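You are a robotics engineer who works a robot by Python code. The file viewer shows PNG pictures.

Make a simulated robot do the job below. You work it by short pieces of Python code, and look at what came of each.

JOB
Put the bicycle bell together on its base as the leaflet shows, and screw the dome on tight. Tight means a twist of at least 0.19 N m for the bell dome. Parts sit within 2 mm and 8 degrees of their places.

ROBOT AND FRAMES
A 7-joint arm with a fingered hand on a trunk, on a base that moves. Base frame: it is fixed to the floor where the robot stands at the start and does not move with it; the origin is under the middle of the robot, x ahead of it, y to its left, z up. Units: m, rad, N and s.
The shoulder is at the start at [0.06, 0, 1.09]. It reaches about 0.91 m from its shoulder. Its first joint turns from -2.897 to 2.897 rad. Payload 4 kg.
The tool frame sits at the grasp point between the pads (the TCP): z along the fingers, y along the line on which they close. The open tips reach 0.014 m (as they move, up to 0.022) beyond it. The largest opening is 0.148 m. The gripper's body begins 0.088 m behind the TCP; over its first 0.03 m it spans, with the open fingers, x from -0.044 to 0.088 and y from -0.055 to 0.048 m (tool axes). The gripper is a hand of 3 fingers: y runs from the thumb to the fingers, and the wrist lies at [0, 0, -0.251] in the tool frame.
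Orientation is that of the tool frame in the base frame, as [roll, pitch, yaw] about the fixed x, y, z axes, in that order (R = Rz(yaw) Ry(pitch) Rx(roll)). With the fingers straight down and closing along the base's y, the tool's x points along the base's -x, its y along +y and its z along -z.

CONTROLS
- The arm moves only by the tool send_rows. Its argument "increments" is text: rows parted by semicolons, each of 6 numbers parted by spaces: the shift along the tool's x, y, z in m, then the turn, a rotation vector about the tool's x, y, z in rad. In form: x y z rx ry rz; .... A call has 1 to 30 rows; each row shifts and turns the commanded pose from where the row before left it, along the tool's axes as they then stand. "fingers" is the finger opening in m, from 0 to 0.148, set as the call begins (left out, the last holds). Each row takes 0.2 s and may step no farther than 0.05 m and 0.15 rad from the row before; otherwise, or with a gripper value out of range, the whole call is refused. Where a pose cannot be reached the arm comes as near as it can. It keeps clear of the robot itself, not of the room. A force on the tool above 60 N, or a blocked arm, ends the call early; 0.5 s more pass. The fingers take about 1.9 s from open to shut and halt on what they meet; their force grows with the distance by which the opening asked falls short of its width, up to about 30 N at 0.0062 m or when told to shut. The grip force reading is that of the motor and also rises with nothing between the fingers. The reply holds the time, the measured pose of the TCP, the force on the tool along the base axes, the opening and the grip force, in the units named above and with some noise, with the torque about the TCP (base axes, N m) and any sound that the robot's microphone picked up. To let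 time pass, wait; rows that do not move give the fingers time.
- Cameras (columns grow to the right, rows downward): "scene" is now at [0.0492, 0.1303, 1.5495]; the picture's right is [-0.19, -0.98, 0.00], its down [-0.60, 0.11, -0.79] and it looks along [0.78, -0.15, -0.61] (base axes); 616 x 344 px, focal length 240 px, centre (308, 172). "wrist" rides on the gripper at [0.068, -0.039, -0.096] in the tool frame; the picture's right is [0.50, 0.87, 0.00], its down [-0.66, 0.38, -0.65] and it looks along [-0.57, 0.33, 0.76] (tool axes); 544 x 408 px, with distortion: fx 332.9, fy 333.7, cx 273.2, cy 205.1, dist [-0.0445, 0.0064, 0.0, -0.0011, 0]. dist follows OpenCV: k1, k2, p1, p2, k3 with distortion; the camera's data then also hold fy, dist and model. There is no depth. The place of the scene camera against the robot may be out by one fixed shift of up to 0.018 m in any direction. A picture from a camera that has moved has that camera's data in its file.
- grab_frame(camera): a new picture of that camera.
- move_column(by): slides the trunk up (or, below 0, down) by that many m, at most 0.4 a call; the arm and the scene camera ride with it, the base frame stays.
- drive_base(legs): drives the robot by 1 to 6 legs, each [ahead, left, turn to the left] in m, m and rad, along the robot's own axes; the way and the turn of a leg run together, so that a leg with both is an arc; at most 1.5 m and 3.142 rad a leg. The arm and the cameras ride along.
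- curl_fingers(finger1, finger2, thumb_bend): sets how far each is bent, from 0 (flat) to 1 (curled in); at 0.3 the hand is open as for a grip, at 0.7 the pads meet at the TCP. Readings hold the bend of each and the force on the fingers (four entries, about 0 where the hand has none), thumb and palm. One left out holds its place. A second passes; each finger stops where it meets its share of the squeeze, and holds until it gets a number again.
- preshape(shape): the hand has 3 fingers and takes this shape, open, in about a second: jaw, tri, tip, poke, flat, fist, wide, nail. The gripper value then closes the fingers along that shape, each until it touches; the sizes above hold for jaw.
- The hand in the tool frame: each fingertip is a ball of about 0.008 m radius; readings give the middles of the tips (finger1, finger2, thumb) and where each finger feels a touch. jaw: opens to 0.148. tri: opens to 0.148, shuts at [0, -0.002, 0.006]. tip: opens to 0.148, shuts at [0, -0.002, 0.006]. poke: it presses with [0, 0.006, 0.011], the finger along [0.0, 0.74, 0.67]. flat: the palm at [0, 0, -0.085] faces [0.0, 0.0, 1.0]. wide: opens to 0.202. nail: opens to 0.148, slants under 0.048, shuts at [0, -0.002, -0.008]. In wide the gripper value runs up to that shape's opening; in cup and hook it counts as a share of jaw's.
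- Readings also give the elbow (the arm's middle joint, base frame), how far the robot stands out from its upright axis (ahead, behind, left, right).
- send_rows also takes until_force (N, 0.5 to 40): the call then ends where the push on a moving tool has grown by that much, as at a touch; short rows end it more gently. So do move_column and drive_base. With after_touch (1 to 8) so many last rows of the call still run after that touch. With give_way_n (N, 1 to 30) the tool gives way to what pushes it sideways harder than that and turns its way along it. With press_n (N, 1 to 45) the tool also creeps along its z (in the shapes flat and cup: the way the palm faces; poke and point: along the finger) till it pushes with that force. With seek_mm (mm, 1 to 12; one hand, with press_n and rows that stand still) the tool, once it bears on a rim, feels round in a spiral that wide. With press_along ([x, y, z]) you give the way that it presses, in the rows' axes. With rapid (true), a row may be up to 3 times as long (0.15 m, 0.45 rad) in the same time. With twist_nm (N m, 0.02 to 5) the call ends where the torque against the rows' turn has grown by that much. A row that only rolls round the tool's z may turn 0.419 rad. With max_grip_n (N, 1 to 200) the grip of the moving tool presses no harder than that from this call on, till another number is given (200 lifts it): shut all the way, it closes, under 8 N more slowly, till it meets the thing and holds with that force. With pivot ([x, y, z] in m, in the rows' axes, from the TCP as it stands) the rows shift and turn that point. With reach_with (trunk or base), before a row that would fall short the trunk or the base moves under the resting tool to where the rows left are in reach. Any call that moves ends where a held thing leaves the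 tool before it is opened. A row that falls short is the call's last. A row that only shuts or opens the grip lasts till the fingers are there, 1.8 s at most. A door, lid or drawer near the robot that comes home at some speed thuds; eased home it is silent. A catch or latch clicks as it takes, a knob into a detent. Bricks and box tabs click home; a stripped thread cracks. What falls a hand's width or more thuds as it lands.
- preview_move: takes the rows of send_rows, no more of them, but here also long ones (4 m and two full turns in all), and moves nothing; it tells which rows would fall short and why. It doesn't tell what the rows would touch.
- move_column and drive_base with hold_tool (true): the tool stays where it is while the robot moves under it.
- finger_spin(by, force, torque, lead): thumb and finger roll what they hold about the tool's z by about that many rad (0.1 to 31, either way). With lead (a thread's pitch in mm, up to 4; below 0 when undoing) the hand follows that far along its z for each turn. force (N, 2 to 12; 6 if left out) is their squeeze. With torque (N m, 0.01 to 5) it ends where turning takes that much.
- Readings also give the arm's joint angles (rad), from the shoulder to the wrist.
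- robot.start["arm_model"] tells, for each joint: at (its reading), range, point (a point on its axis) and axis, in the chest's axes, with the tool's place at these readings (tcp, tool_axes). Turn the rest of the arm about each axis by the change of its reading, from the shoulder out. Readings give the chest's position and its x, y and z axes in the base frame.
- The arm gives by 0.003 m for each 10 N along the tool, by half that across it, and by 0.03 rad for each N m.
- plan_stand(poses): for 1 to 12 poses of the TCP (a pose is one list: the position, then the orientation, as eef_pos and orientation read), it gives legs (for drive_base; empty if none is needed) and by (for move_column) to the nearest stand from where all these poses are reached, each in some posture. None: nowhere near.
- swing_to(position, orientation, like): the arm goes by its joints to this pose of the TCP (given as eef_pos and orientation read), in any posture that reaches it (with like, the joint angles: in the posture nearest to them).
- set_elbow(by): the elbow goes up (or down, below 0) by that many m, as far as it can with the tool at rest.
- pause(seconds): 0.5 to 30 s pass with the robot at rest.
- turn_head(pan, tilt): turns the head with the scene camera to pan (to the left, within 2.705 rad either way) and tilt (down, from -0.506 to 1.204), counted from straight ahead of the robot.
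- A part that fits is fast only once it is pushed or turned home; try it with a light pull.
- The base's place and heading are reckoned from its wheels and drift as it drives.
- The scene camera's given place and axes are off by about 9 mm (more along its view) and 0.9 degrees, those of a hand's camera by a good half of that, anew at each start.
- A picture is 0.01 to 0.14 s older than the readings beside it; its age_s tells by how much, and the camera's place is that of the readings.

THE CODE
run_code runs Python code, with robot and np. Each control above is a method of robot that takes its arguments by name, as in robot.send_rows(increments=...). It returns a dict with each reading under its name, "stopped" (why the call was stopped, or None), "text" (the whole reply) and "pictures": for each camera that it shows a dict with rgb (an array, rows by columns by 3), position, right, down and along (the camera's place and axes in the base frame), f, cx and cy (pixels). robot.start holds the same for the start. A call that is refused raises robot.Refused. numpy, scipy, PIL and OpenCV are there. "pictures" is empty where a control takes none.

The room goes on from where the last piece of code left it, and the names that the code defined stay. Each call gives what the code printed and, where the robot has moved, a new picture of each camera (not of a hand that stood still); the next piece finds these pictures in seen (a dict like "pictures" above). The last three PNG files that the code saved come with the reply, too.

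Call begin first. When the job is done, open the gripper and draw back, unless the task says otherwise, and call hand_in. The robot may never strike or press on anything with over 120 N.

Request:
begin()

```text
The code runs in /workdir/runs/start0.
time: 0.0
eef_pos: [0.244, -0.213, 1.2254]
orientation: [-3.141, 0.0, 3.141]
ft_force: [-0.1, -0.4, 0.7]
ft_torque: [0.0, 0.0, 0.0]
finger_gap: 0.1481
finger_force: 0.1
shape: jaw
bend: [0.3, 0.3, 0.3]
finger forces: [0.1, 0.1, 0.0, 0.0, 0.0, 0.0]
fingertips: [[0.0711, 0.0405, 0.0065], [-0.071, 0.0411, 0.0058], [0.0003, -0.082, 0.0058]]
joint angles: [-0.284, -0.389, -0.791, 1.754, -0.274, 1.663, -2.065]
elbow: [-0.0338, -0.0544, 1.413]
trunk travel left (down, up): [-0.525, 0.065]
robot x, y, heading: [0.0006, -0.0004, -0.002]
stands out: [0.326, 0.285, 0.323, 0.305]
chest position: [-0.0001, 0.0001, 1.0904]
chest axes: [[1.0, 0.0, 0.0], [0.0, 1.0, 0.0], [0.0, 0.0, 1.0]]
head pan, tilt: [-0.187, 0.653]
at 0 s; pictures: scene, wrist
```

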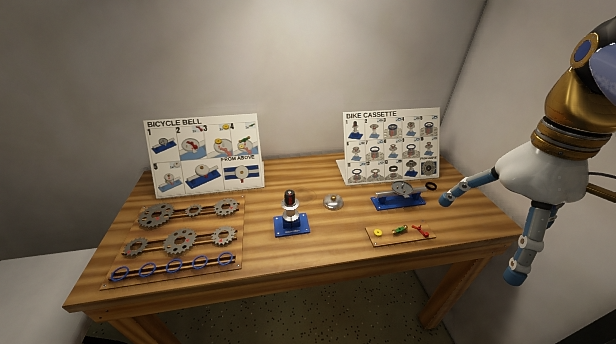

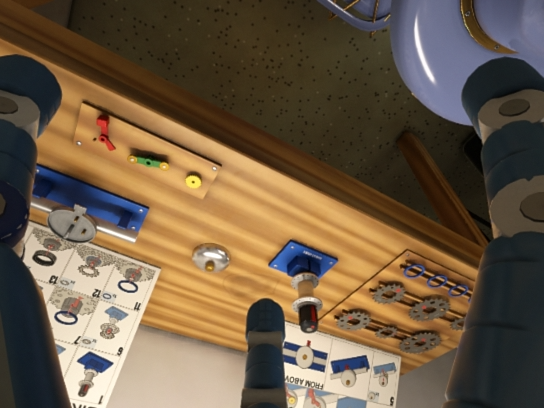

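```python
import numpy as np, cv2, json
from PIL import Image
s=robot.start
for k,v in s.items():
    if k not in('pictures','text'): print(k, v)
for c,p in s['pictures'].items():
    print(c,{k:v for k,v in p.items() if k!='rgb'})
im=s['pictures']['scene']['rgb']
Image.fromarray(im[100:205,135:275]).resize((1400,1050),Image.LANCZOS).save('a.png')
Image.fromarray(im[165:260,310:460]).resize((1500,950),Image.LANCZOS).save('b.png')
```

```text
stopped None
time 0.0
eef_pos [0.244, -0.213, 1.2254]
orientation [-3.141, 0.0, 3.141]
ft_force [-0.1, -0.4, 0.7]
ft_torque [0.0, 0.0, 0.0]
finger_gap 0.1481
finger_force 0.1
shape jaw
bend [0.3, 0.3, 0.3]
finger forces [0.1, 0.1, 0.0, 0.0, 0.0, 0.0]
fingertips [[0.0711, 0.0405, 0.0065], [-0.071, 0.0411, 0.0058], [0.0003, -0.082, 0.0058]]
joint angles [-0.284, -0.389, -0.791, 1.754, -0.274, 1.663, -2.065]
elbow [-0.0338, -0.0544, 1.413]
trunk travel left (down, up) [-0.525, 0.065]
robot x, y, heading [0.0006, -0.0004, -0.002]
stands out [0.326, 0.285, 0.323, 0.305]
chest position [-0.0001, 0.0001, 1.0904]
chest axes [[1.0, 0.0, 0.0], [0.0, 1.0, 0.0], [0.0, 0.0, 1.0]]
head pan, tilt [-0.187, 0.653]
arm_model {'at': [-0.28414, -0.38903, -0.79046, 1.75475, -0.27402, 1.664, -2.06438], 'range': [[-2.86234, 2.86234], [-1.46608, 2.05949], [-2.56563, 2.56563], [0.03491, 2.56563], [-2.86234, 2.86234], [-2.00713, 2.00713], [-3.00197, 3.00197]], 'point': [[0.06, 0.0, -0.1617], [0.0601, 0.0, 0.0002], [0.0233, -0.0108, 0.0936], [-0.0324, -0.0541, 0.3214], [0.0508, -0.11, 0.366], [0.2436, -0.2138, 0.3865], [0.2436, -0.2138, 0.3165]], 'axis': [[0.0, 0.0, -1.0], [-0.2804, 0.9599, 0.0], [-0.364, -0.1064, 0.9253], [0.434, 0.8596, 0.2695], [0.8768, -0.4718, 0.093], [0.4739, 0.8806, 0.0001], [0.0, 0.0001, -1.0]], 'slides': [False, False, False, False,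 False, False, False], 'tcp': [0.2436, -0.2138, 0.1358], 'tool_axes': [[-1.0, 0.0002, 0.0], [0.0002, 1.0, 0.0001], [0.0, 0.0001, -1.0]]}
scene {'position': array([0.0492, 0.1303, 1.5495]), 'right': array([-0.1854, -0.9827,  0.    ]), 'down': array([-0.5962,  0.1125, -0.7949]), 'along': array([ 0.7811, -0.1474, -0.6067]), 'f': 240.5, 'cx': 308.0, 'cy': 172.0, 'age_s': 0.042}
wrist {'position': array([ 0.1758, -0.2531,  1.3229]), 'right': array([-4.997e-01,  8.662e-01, -2.000e-04]), 'down': array([0.6544, 0.3776, 0.6551]), 'along': array([ 0.5675,  0.3272, -0.7556]), 'f': 332.9, 'cx': 273.2, 'cy': 205.1, 'fy': 333.7, 'dist': array([-0.0445,  0.0064,  0.    , -0.0011,  0.    ]), 'model': 'radial', 'age_s': 0.05}
at 0 s; pictures: a.png, b.png
```

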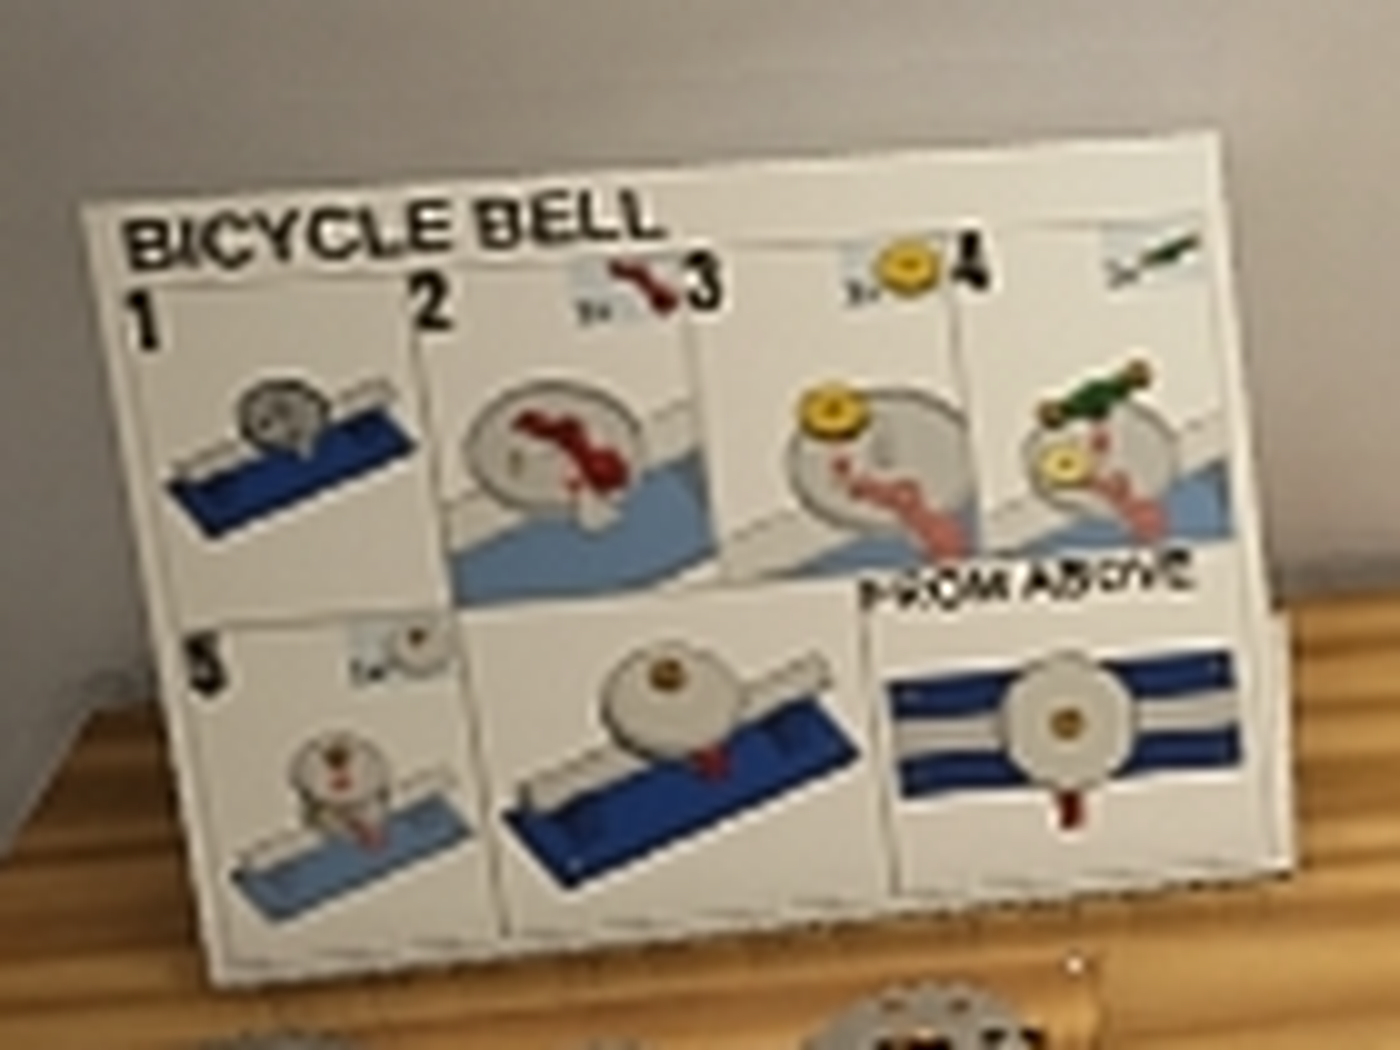

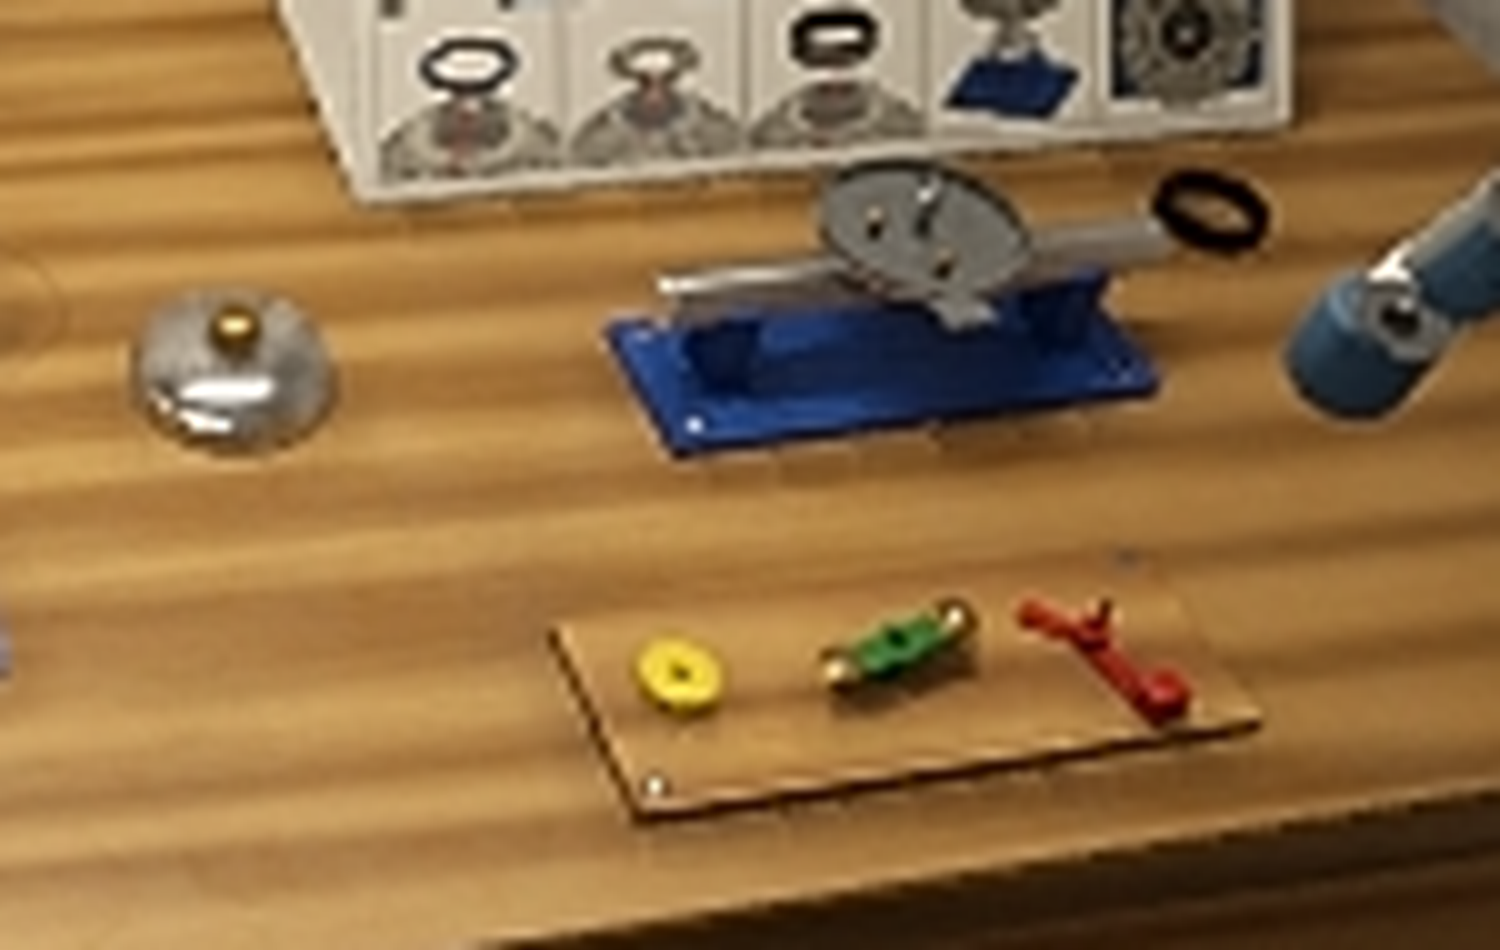

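```python
from scipy.spatial.transform import Rotation as Rot
def ray(p,u,v):
    if 'dist' in p:
        K=np.array([[p['f'],0,p['cx']],[0,p['fy'],p['cy']],[0,0,1]])
        x,y=cv2.undistortPoints(np.array([[[u,v]]],float),K,np.array(p['dist']))[0,0]
    else: x,y=(u-p['cx'])/p['f'],(v-p['cy'])/p['f']
    d=np.array(p['along'])+x*np.array(p['right'])+y*np.array(p['down'])
    return np.array(p['position']),d/np.linalg.norm(d)
def onz(p,u,v,z):
    o,d=ray(p,u,v); return o+d*(z-o[2])/d[2]
def proj(p,X):
    X=np.atleast_2d(X)-p['position']
    c=np.stack([X@p['right'],X@p['down'],X@p['along']],1)
    if 'dist' in p:
        K=np.array([[p['f'],0,p['cx']],[0,p['fy'],p['cy']],[0,0,1]])
        return cv2.projectPoints(c,np.zeros(3),np.zeros(3),K,np.array(p['dist']))[0][:,0]
    return np.stack([p['cx']+p['f']*c[:,0]/c[:,2],p['cy']+p['f']*c[:,1]/c[:,2]],1)
def tri(obs):
    A=np.zeros((3,3));b=np.zeros(3)
    for p,u,v in obs:
        o,d=ray(p,u,v);M=np.eye(3)-np.outer(d,d);A+=M;b+=M@o
    X=np.linalg.solve(A,b)
    return X,[np.round(proj(p,X)[0]-[u,v],1) for p,u,v in obs]
np.set_printoptions(precision=4,suppress=True,linewidth=160)
S=s['pictures']['scene'];W=s['pictures']['wrist']
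for n,a,b in [('yellow',(378,232.5),(193.5,181)),('green',(399.7,229),(149,161)),('knob',(333.3,197.5),(210,266)),('boardcorner',(374,247),(222,165)),('bell',(402,187),(72,223)),('hub',(290,192),(308,326))]:
    print(n,tri([(S,*a),(W,*b)]))
for u,v in [(63,306),(525,238),(435,154),(145,171)]:
    print(onz(S,u,v,0.8))
```

```text
yellow (array([ 0.524 , -0.203 ,  0.8859]), [array([ 0., -0.]), array([ 0., -0.])])
green (array([ 0.5172, -0.2777,  0.8939]), [array([0.1, 0.3]), array([-0.3,  0.6])])
knob (array([ 0.7105, -0.0959,  0.8917]), [array([-0. ,  0.7]), array([-0.7,  1.1])])
boardcorner (array([ 0.4814, -0.1728,  0.8716]), [array([-0. , -0.1]), array([ 0.1, -0.2])])
bell (array([ 0.6661, -0.3525,  0.9404]), [array([-0.1,  1.2]), array([-1.9,  2.2])])
hub (array([0.6326, 0.0805, 1.0159]), [array([-0.1,  1.6]), array([-1.4,  2.7])])
[0.5046 0.7847 0.8   ]
[ 0.4583 -0.7813  0.8   ]
[ 1.0461 -0.7939  0.8   ]
[1.1786 0.7739 0.8   ]
at 0 s; pictures: none, as the robot has not moved
```

```python
for u,v in [(63,306),(525,238),(435,154),(145,171),(156,198),(264,187),(346,185),(439,177)]:
    print(onz(S,u,v,0.868))
last=dict(s)
def keep(r):
    global last
    if 'eef_pos' in r: last=r
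    return r
def pose(r=None):
    r=r or last
    return np.array(r['eef_pos'],float),Rot.from_euler('xyz',r['orientation']).as_matrix()
def Rdown(yaw=0.0):
    # yaw 0: fingers down, tool y along base +y
    return Rot.from_euler('z',yaw).as_matrix()@np.diag([-1.,1,-1])
def rows_between(p0,R0,p1,R1,step=0.04,astep=0.12,n=None):
    rv=Rot.from_matrix(R0.T@R1).as_rotvec()
    if n is None: n=int(max(1,np.ceil(np.linalg.norm(p1-p0)/step),np.ceil(np.linalg.norm(rv)/astep)))
    rows=[];R=R0.copy();dR=Rot.from_rotvec(rv/n).as_matrix()
    for i in range(n):
        rows.append(np.r_[R.T@((p1-p0)/n),rv/n]);R=R@dR
    return rows
def fmt(rows): return '; '.join(' '.join('%.6f'%x for x in r) for r in rows)
def show(r=None,extra=()):
    r=r or last
    print('t',r.get('time'),'pos',r.get('eef_pos'),'ori',r.get('orientation'),'F',r.get('ft_force'),'T',r.get('ft_torque'),'gap',r.get('finger_gap'),'grip',r.get('finger_force'),'stop',r.get('stopped'))
    for k in extra: print('  ',k,r.get(k))
def goto(p1,R1=None,step=0.04,astep=0.12,**kw):
    p0,R0=pose()
    if R1 is None:R1=R0
    rows=rows_between(p0,R0,np.array(p1,float),R1,step,astep)
    for i in range(0,len(rows),30):
        r=keep(robot.send_rows(increments=fmt(rows[i:i+30]),**kw))
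        if r['stopped']: print('STOPPED',r['stopped']);break
    return r
def prev(p1,R1):
    p0,R0=pose()
    r=robot.preview_move(increments=fmt(rows_between(p0,R0,np.array(p1,float),R1,n=12)))
    print(r['text'])
def grab(c='wrist'):
    r=robot.grab_frame(camera=c); return r['pictures'][c]
def save(p,name,box=None,sc=2,rot=False):
    im=p['rgb'] if isinstance(p,dict) else p
    if box: im=im[box[1]:box[3],box[0]:box[2]]
    im=cv2.resize(np.ascontiguousarray(im),None,fx=sc,fy=sc,interpolation=cv2.INTER_CUBIC)
    if rot: im=im[::-1,::-1]
    Image.fromarray(im).save(name)
p0,R0=pose()
CAMP=R0.T@(W['position']-p0); CAMR=R0.T@np.stack([W['right'],W['down'],W['along']],1)
print(CAMP,CAMR)
prev([0.66,0.25,1.15],Rdown(0))
```

```text
[0.4633 0.7253 0.868 ]
[ 0.4212 -0.6986  0.868 ]
[ 0.9556 -0.71    0.868 ]
[1.0761 0.7155 0.868 ]
[0.8696 0.6083 0.868 ]
[0.8569 0.1712 0.868 ]
[ 0.804  -0.1808  0.868 ]
[ 0.7794 -0.6137  0.868 ]
[ 0.0682 -0.0402 -0.0975] [[ 0.5002 -0.6542 -0.5673]
 [ 0.8659  0.3776  0.328 ]
 [-0.0003 -0.6553  0.7554]]
would fall short: row 11, 12 (row 11: the arm is stretched; short by 0.025 m and 0.0 rad; no clear posture reaches the last pose from here; it does with the base 0.2 m ahead and 0.0 to the left; it does with the tool turned by [0.367, -0.367, 0.0] rad about the base axes; with reach_with the robot looks for a place from which the rows are in reach)
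fingertips at the last pose, as now bent (base frame): [[0.589, 0.29, 1.144], [0.731, 0.29, 1.144], [0.66, 0.167, 1.144]]
at 0 s; pictures: scene, wrist
```

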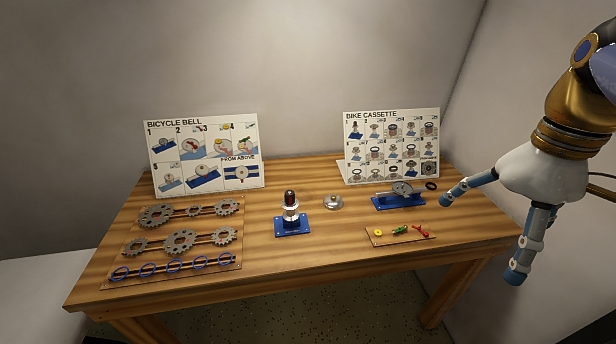

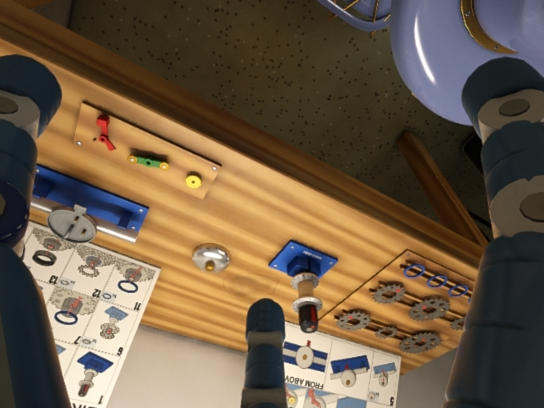

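```python
def tool_for_cam(c,target,downhint):
    a=np.array(target,float)-c;a/=np.linalg.norm(a)
    d=np.array(downhint,float);d=d-a*(d@a);d/=np.linalg.norm(d)
    r=np.cross(d,a)
    Rc=np.stack([r,d,a],1)
    U,_,Vt=np.linalg.svd(Rc@CAMR.T);R=U@Vt
    return np.array(c)-R@CAMP,R
p1,R1=tool_for_cam(np.array([0.60,0.33,1.19]),[0.92,0.38,1.03],[0,0,1])
print(p1,R1)
prev(p1,R1)
```

```text
[0.7093 0.3478 1.1307] [[-0.866   0.3221  0.3824]
 [ 0.3709  0.9268  0.0594]
 [-0.3353  0.1933 -0.9221]]
would fall short: row 12 (row 12: the arm is stretched; short by 0.053 m and 0.035 rad; no clear posture reaches the last pose from here; it does with the base 0.071 m ahead and 0.071 to the left; it does with the tool turned by [0.454, -0.192, 0.175] rad about the base axes; with reach_with the robot looks for a place from which the rows are in reach)
fingertips at the last pose, as now bent (base frame): [[0.663, 0.412, 1.11], [0.786, 0.359, 1.158], [0.685, 0.272, 1.11]]
at 0 s; pictures: scene, wrist
```

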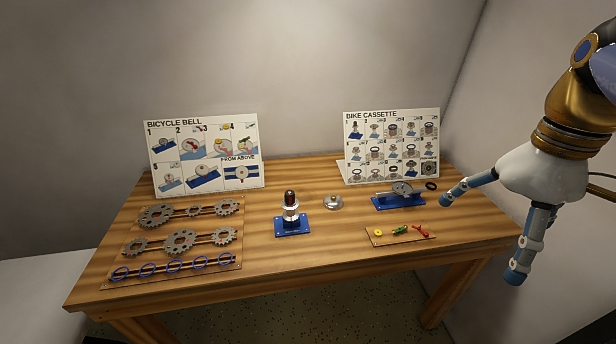

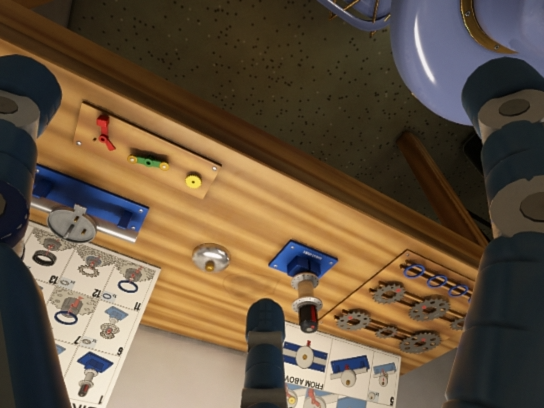

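```python
for dh in ([0,0,1],[0,1,0.5],[0,1,0],[0,0.5,1]):
    p1,R1=tool_for_cam(np.array([0.57,0.30,1.19]),[0.92,0.38,1.03],dh)
    print(dh,p1,R1[:,2])
    prev(p1,R1)
```

```text
[0, 0, 1] [0.68   0.3258 1.1352] [ 0.4126  0.094  -0.906 ]
every row is in reach
fingertips at the last pose, as now bent (base frame): [[0.63, 0.387, 1.113], [0.754, 0.343, 1.165], [0.661, 0.248, 1.113]]
[0, 1, 0.5] [0.6814 0.3221 1.1365] [ 0.6728 -0.4325 -0.6003]
every row is in reach
fingertips at the last pose, as now bent (base frame): [[0.629, 0.314, 1.074], [0.733, 0.385, 1.139], [0.693, 0.257, 1.187]]
[0, 1, 0] [0.6822 0.3215 1.138 ] [ 0.794  -0.4879 -0.3626]
every row is in reach
fingertips at the last pose, as now bent (base frame): [[0.639, 0.282, 1.08], [0.723, 0.39, 1.12], [0.698, 0.282, 1.209]]
[0, 0.5, 1] [0.6805 0.324  1.1353] [ 0.5071 -0.189  -0.8409]
would fall short: row 12 (row 12: the arm is stretched; short by 0.004 m and 0.0 rad; the last pose is in reach with the trunk moved by 0.05 m; with reach_with the robot looks for a place from which the rows are in reach)
fingertips at the last pose, as now bent (base frame): [[0.624, 0.359, 1.087], [0.746, 0.366, 1.159], [0.678, 0.242, 1.146]]
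at 0 s; pictures: scene, wrist
```

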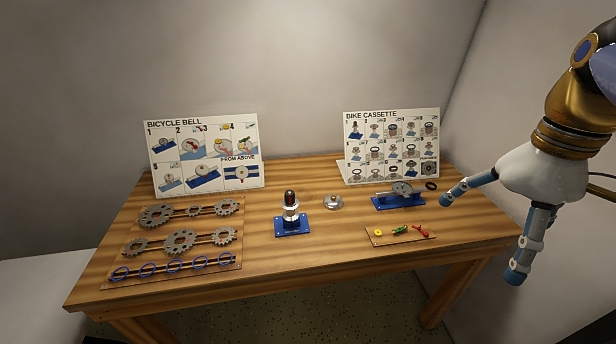

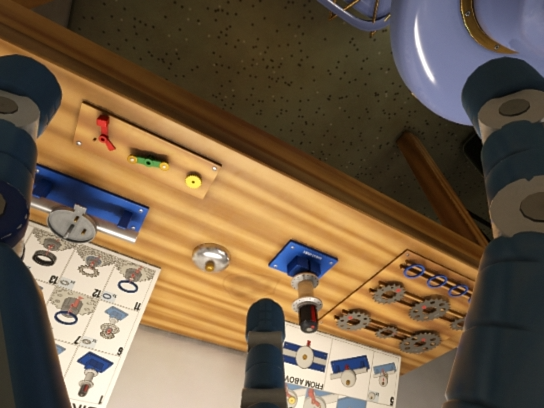

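```python
p1,R1=tool_for_cam(np.array([0.57,0.30,1.19]),[0.92,0.38,1.06],[0,0,1])
goto(p1,R1);show(extra=['joint angles','stands out','chest position'])
keep(robot.preshape(shape='wide'))
w=grab();save(w,'a.png',sc=3,rot=True)
```

```text
t 4.1 pos [0.682, 0.3248, 1.1459] ori [2.872, 0.43, 2.786] F [0.0, 0.4, 0.0] T [0.0, 0.0, 0.0] gap 0.1481 grip 0.1 stop None
   joint angles [-0.604, 0.81, -0.199, 0.667, 0.016, 1.189, -0.775]
   stands out [0.767, 0.285, 0.4, 0.261]
   chest position [-0.0002, 0.0, 1.0904]
at 5 s; pictures: scene, wrist, a.png
```

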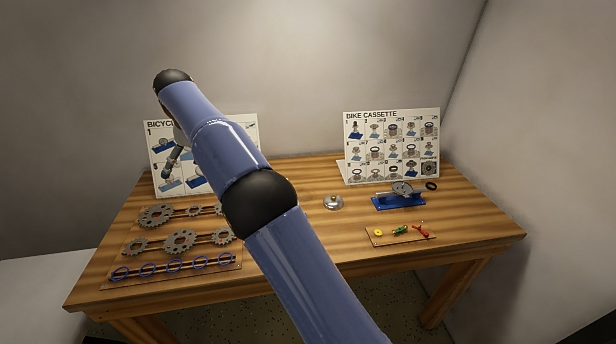

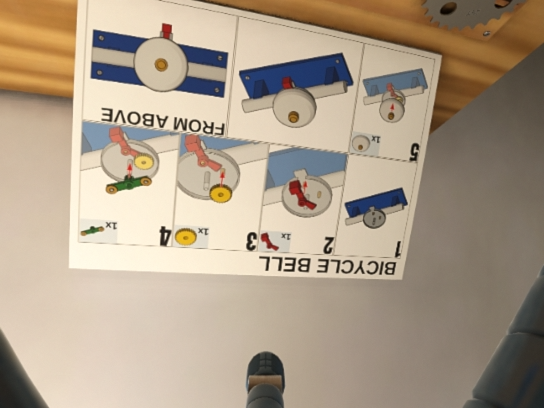

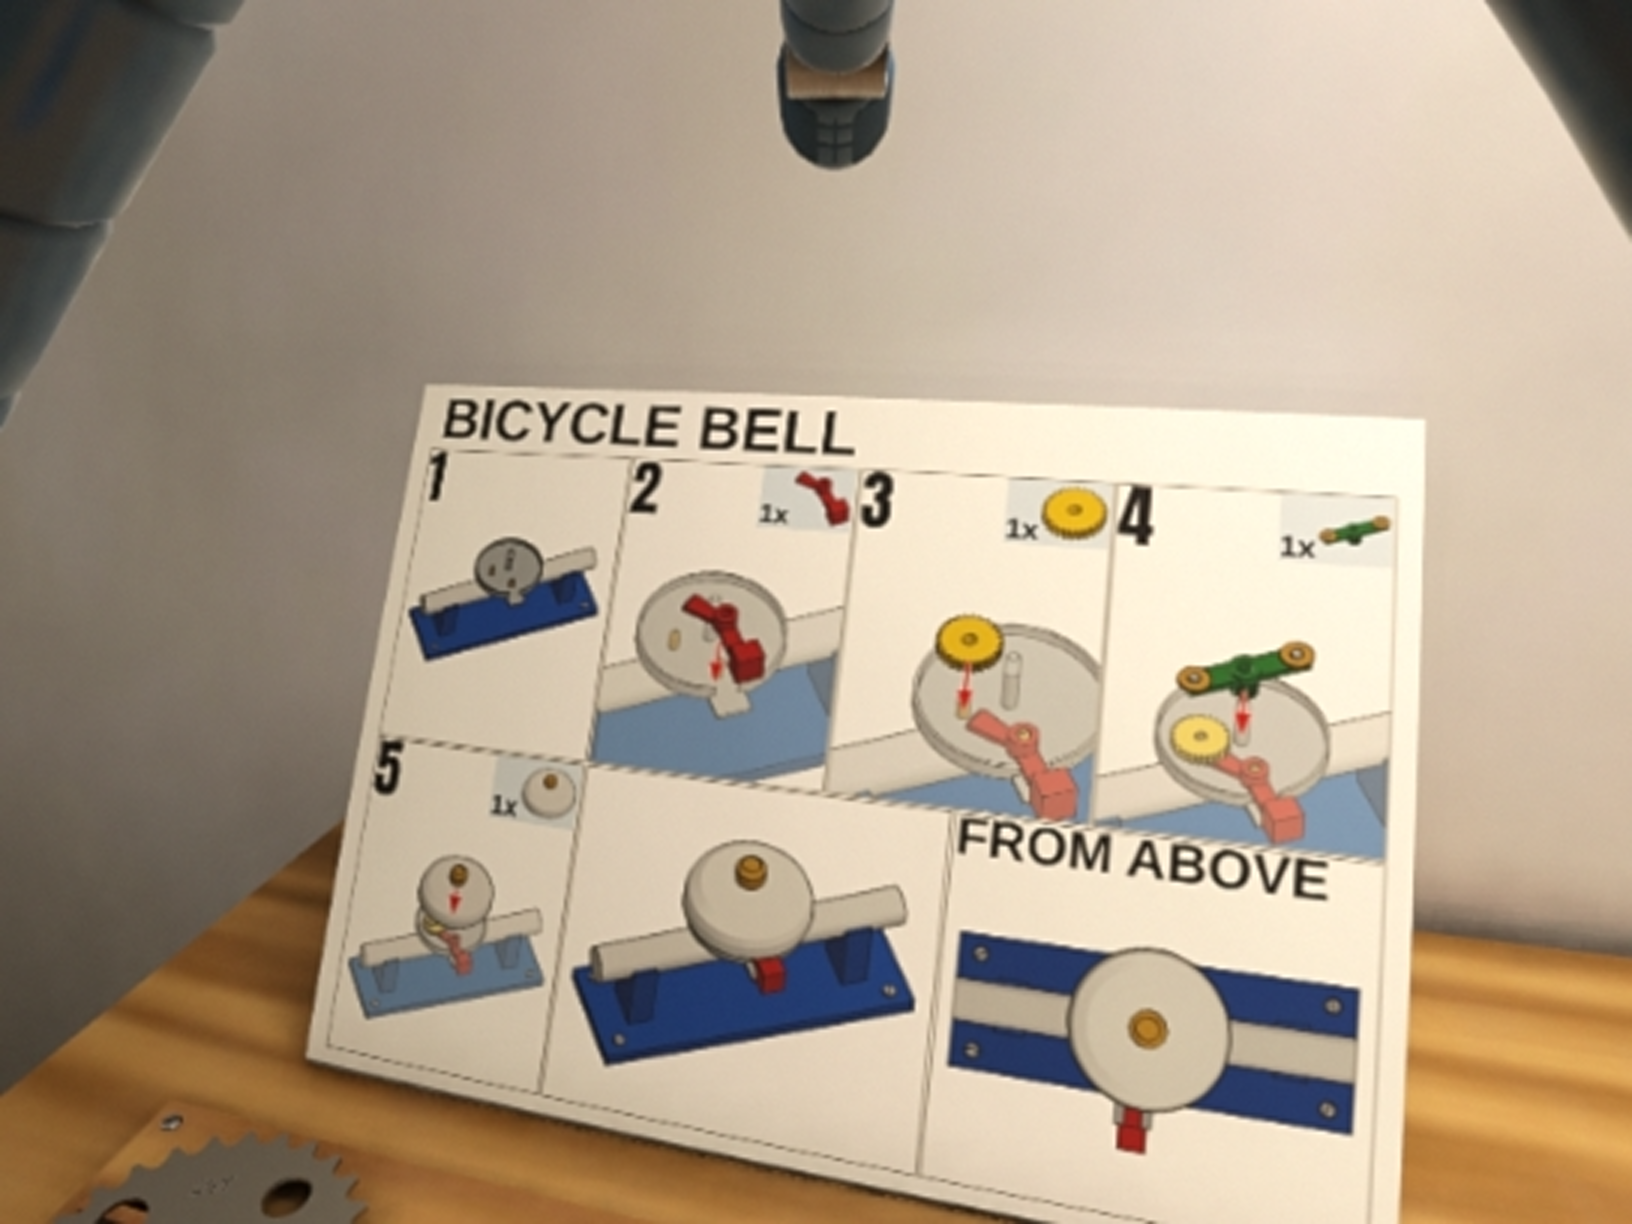

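```python
def grabavg(n=4,c='wrist'):
    ps=[grab(c) for _ in range(n)]
    p=dict(ps[-1]);p['rgb']=np.clip(np.mean([q['rgb'].astype(float) for q in ps],0),0,255).astype(np.uint8)
    for k in('position','right','down','along'): p[k]=np.mean([q[k] for q in ps],0)
    return p
w=grabavg(5);leaf=w
save(w,'a.png',box=(75,115,350,260),sc=6,rot=True)
save(w,'b.png',box=(80,5,440,165),sc=4.5,rot=True)
for P in ([0.52,-0.2,0.89],[0.51,-0.35,0.89],[0.666,-0.35,0.95],[0.71,-0.096,0.9]):
    pass
print(robot.plan_stand(poses=[[0.52,-0.2,0.89,np.pi,0,np.pi],[0.51,-0.35,0.89,np.pi,0,np.pi],[0.666,-0.35,1.03,np.pi,0,np.pi],[0.71,-0.096,0.9,np.pi,0,np.pi]])['text'])
```

```text
legs: [[0.15, -0.15, 0.0]]
by: 0.0
at 5 s; pictures: scene, wrist, a.png, b.png
```

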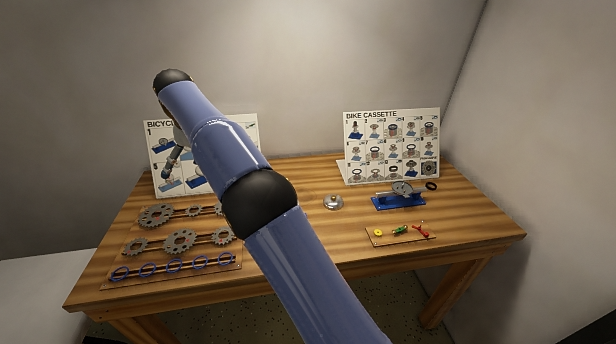

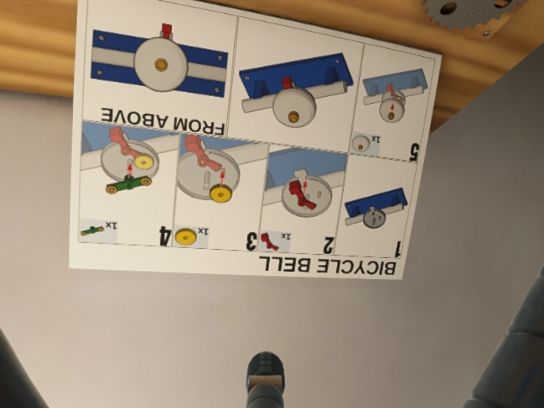

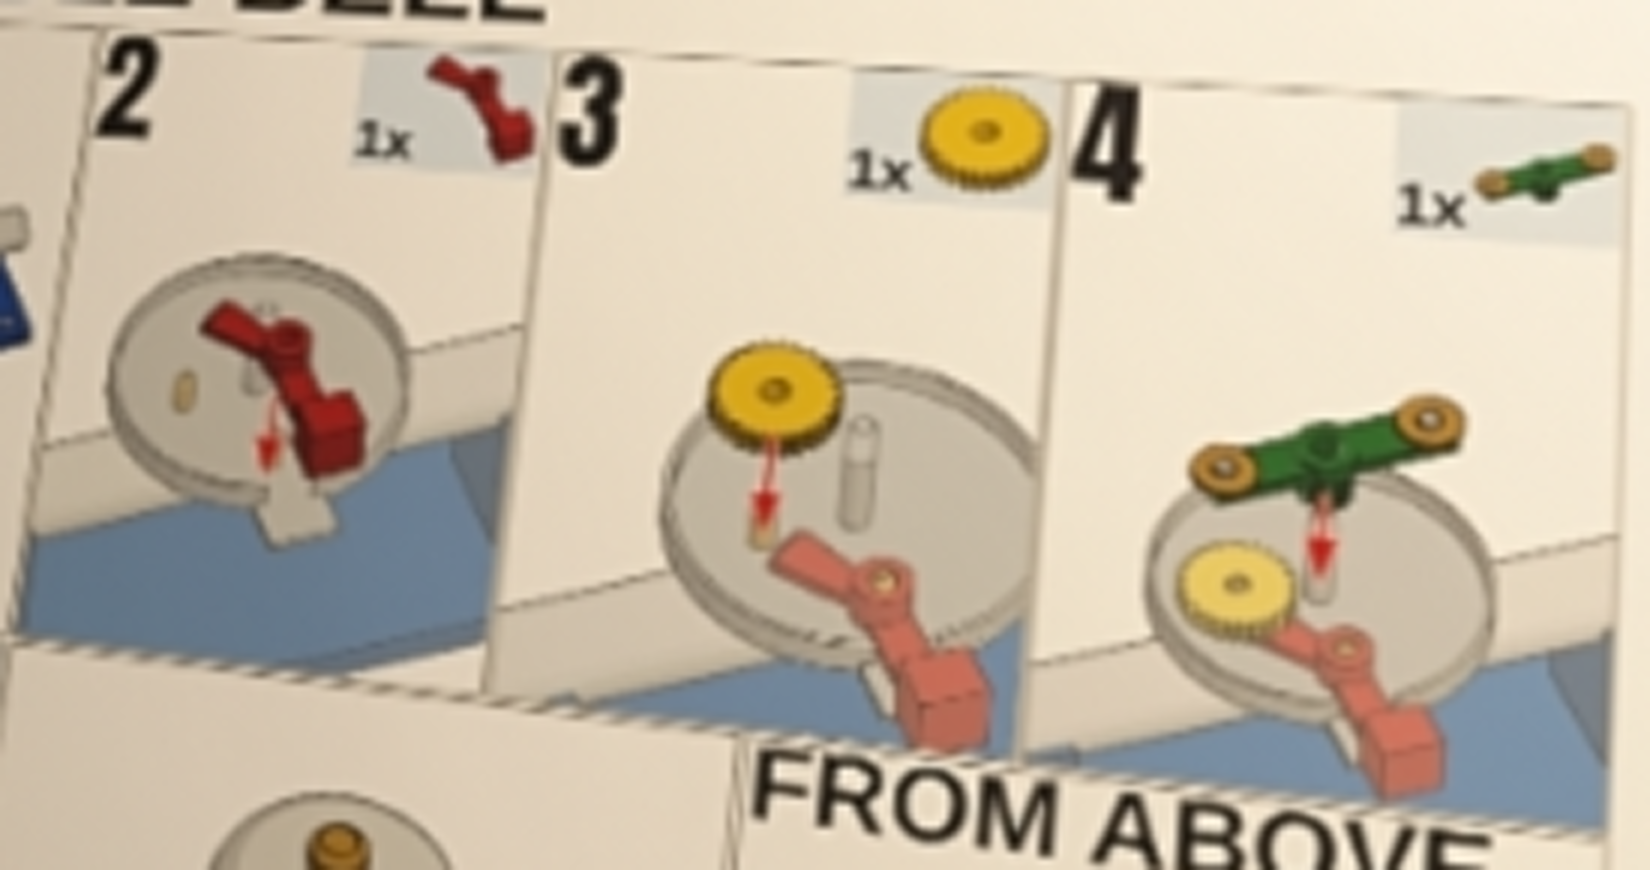

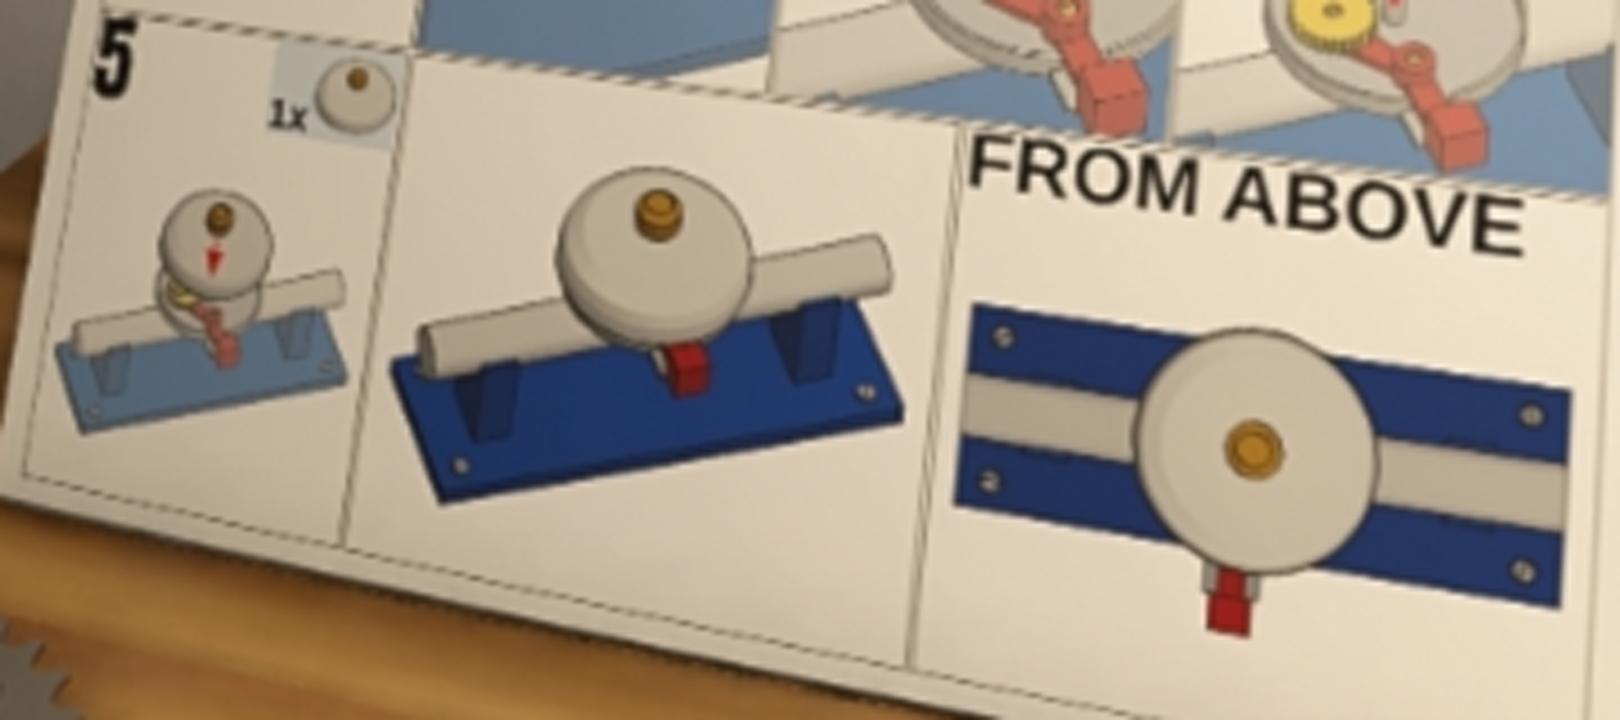

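```python
keep(robot.preshape(shape='jaw'))
goto([0.40,-0.1,1.22],Rdown(0));show(extra=['joint angles','stands out'])
keep(robot.turn_head(pan=-0.3,tilt=1.2))
```

```text
t 9.0 pos [0.3971, -0.0979, 1.218] ori [3.135, 0.006, 3.136] F [-0.4, -0.3, -0.2] T [0.02, 0.01, 0.03] gap 0.1472 grip 0.2 stop None
   joint angles [-0.131, -0.03, -0.405, 1.578, -0.003, 1.587, -1.841]
   stands out [0.481, 0.285, 0.324, 0.261]
at 10 s; pictures: scene, wrist
```

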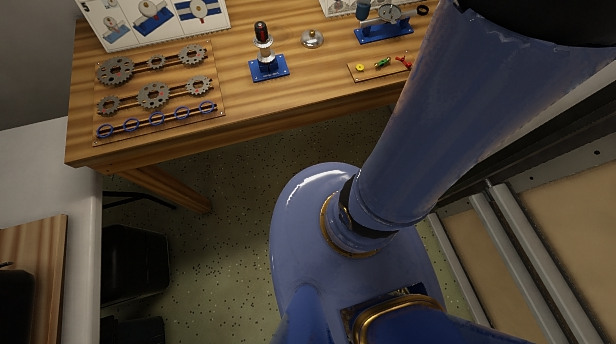

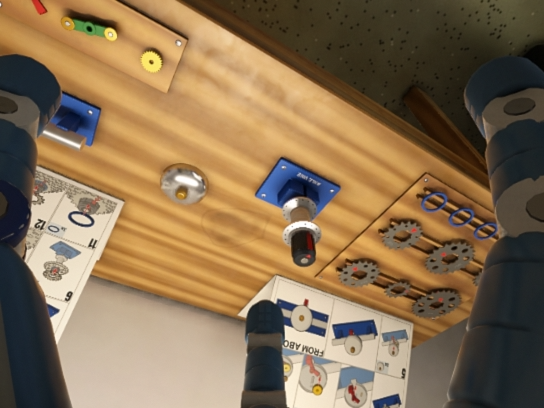

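```python
sc=seen['scene']
for z in (0.8,0.9,1.0): print(onz(sc,330,162,z),onz(sc,270,230,z))
for u,v in [(430,215),(470,330),(165,290),(210,210)]: print('floor',onz(sc,u,v,0))
print('edge',onz(sc,65,163,0.868),onz(sc,380,94,0.868))
keep(robot.turn_head(pan=-1.5,tilt=1.0))
```

```text
[ 0.2761 -0.0257  0.8   ] [0.1266 0.2067 0.8   ]
[ 0.2372 -0.0033  0.9   ] [0.1091 0.1959 0.9   ]
[0.1982 0.0192 1.    ] [0.0915 0.1851 1.    ]
floor [ 0.0612 -0.6848  0.    ]
floor [-0.5553 -0.599   0.    ]
floor [0.1192 0.9358 0.    ]
floor [0.4984 0.6246 0.    ]
edge [0.4698 0.7136 0.868 ] [ 0.4281 -0.2424  0.868 ]
at 12 s; pictures: scene, wrist
```

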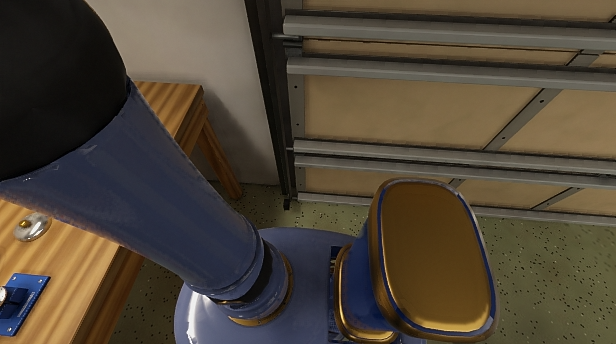

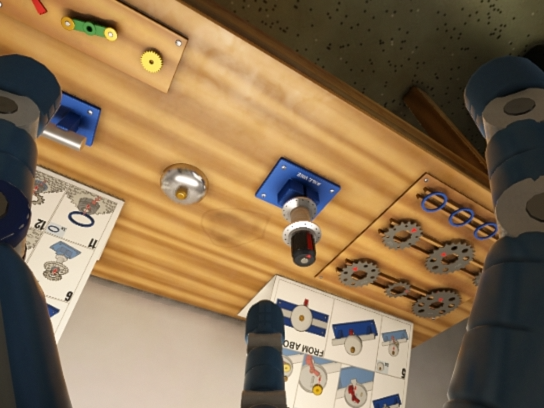

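```python
sc=seen['scene']
for u,v in [(288,210),(350,205),(600,228),(238,198)]: print('floor',onz(sc,u,v,0))
keep(robot.turn_head(pan=-0.2,tilt=0.9))
r=keep(robot.drive_base(legs=[[0.0,-0.2,0],[0.13,0,0]]));print(r['text'])
```

```text
floor [ 0.1294 -0.5865 -0.    ]
floor [-0.2911 -0.654  -0.    ]
floor [-1.9095 -0.6075  0.    ]
floor [ 0.4886 -0.6511  0.    ]
time: 17.0
eef_pos: [0.5301, -0.3008, 1.2193]
orientation: [3.139, 0.006, 3.139]
ft_force: [0.0, 0.2, -0.1]
ft_torque: [0.0, -0.02, 0.04]
finger_gap: 0.1472
finger_force: 0.1
shape: jaw
bend: [0.3, 0.3, 0.29]
finger forces: [0.0, 0.0, 0.1, 0.0, 0.0, 0.0]
fingertips: [[0.0709, 0.0406, 0.0061], [-0.0708, 0.0403, 0.0065], [-0.0007, -0.0817, 0.0059]]
joint angles: [-0.131, -0.028, -0.403, 1.576, -0.005, 1.588, -1.838]
elbow: [0.2215, -0.2152, 1.427]
trunk travel left (down, up): [-0.524, 0.066]
robot x, y, heading: [0.1352, -0.2052, 0.0]
stands out: [0.481, 0.334, 0.324, 0.296]
chest position: [0.1317, -0.2037, 1.0891]
chest axes: [[1.0, 0.0015, 0.0002], [-0.0015, 1.0, 0.0], [-0.0002, 0.0, 1.0]]
head pan, tilt: [-0.201, 0.899]
at 17 s; pictures: scene, wrist
```

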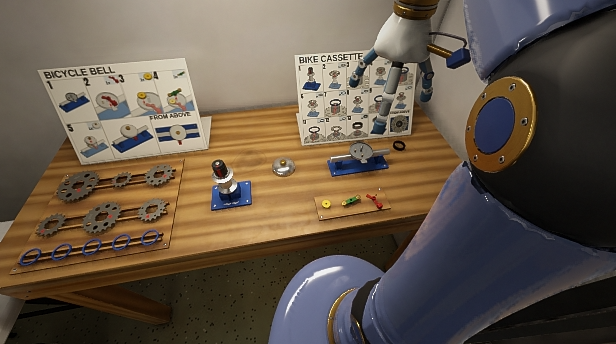

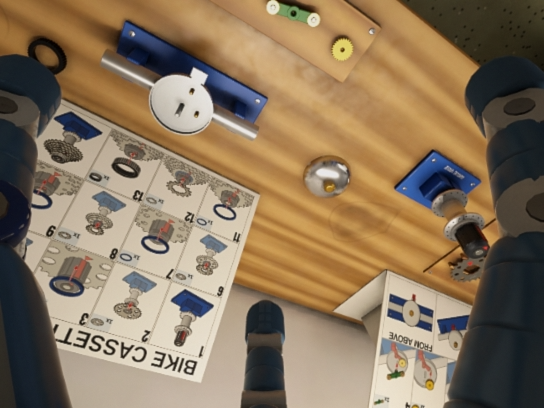

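```python
views={}
def snap(name,n=3):
    rs=[robot.grab_frame(camera='wrist') for _ in range(n)]
    ps=[r['pictures']['wrist'] for r in rs]
    p=dict(ps[-1]);p['rgb']=np.clip(np.round(np.mean([q['rgb'].astype(float) for q in ps],0)),0,255).astype(np.uint8)
    for k in('position','right','down','along'): p[k]=np.mean([q[k] for q in ps],0)
    p['spread']=np.std([q['position'] for q in ps],0)
    if 'eef_pos' in rs[-1]:
        p['tcp']=np.mean([r['eef_pos'] for r in rs],0)
        p['R']=Rot.from_euler('xyz',[r['orientation'] for r in rs]).mean().as_matrix()
        p['tips']=np.mean([r['fingertips'] for r in rs],0)
        keep(rs[-1])
    views[name]=p
    return p
goto([0.655,-0.352,1.03],Rdown(np.radians(-30)));show(extra=['joint angles'])
keep(robot.pause(seconds=0.5));show()
r=robot.grab_frame(camera='wrist');print(r['text'])
p=snap('b0');print(p['spread'],p.get('tcp'))
save(p,'a.png',sc=3)
```

```text
t 18.8 pos [0.6537, -0.3512, 1.0296] ori [3.138, -0.005, 2.616] F [0.8, 0.0, 0.5] T [0.0, -0.04, 0.02] gap 0.1472 grip 0.1 stop None
   joint angles [-0.007, 0.464, -0.438, 1.557, 0.213, 1.171, -1.518]
t 19.3 pos [0.6538, -0.3511, 1.0299] ori [3.138, -0.003, 2.616] F [-0.4, 0.6, -0.2] T [0.01, -0.05, -0.03] gap 0.1472 grip 0.1 stop None
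taken
[0. 0. 0.] None
at 19 s; pictures: scene, wrist, a.png
```

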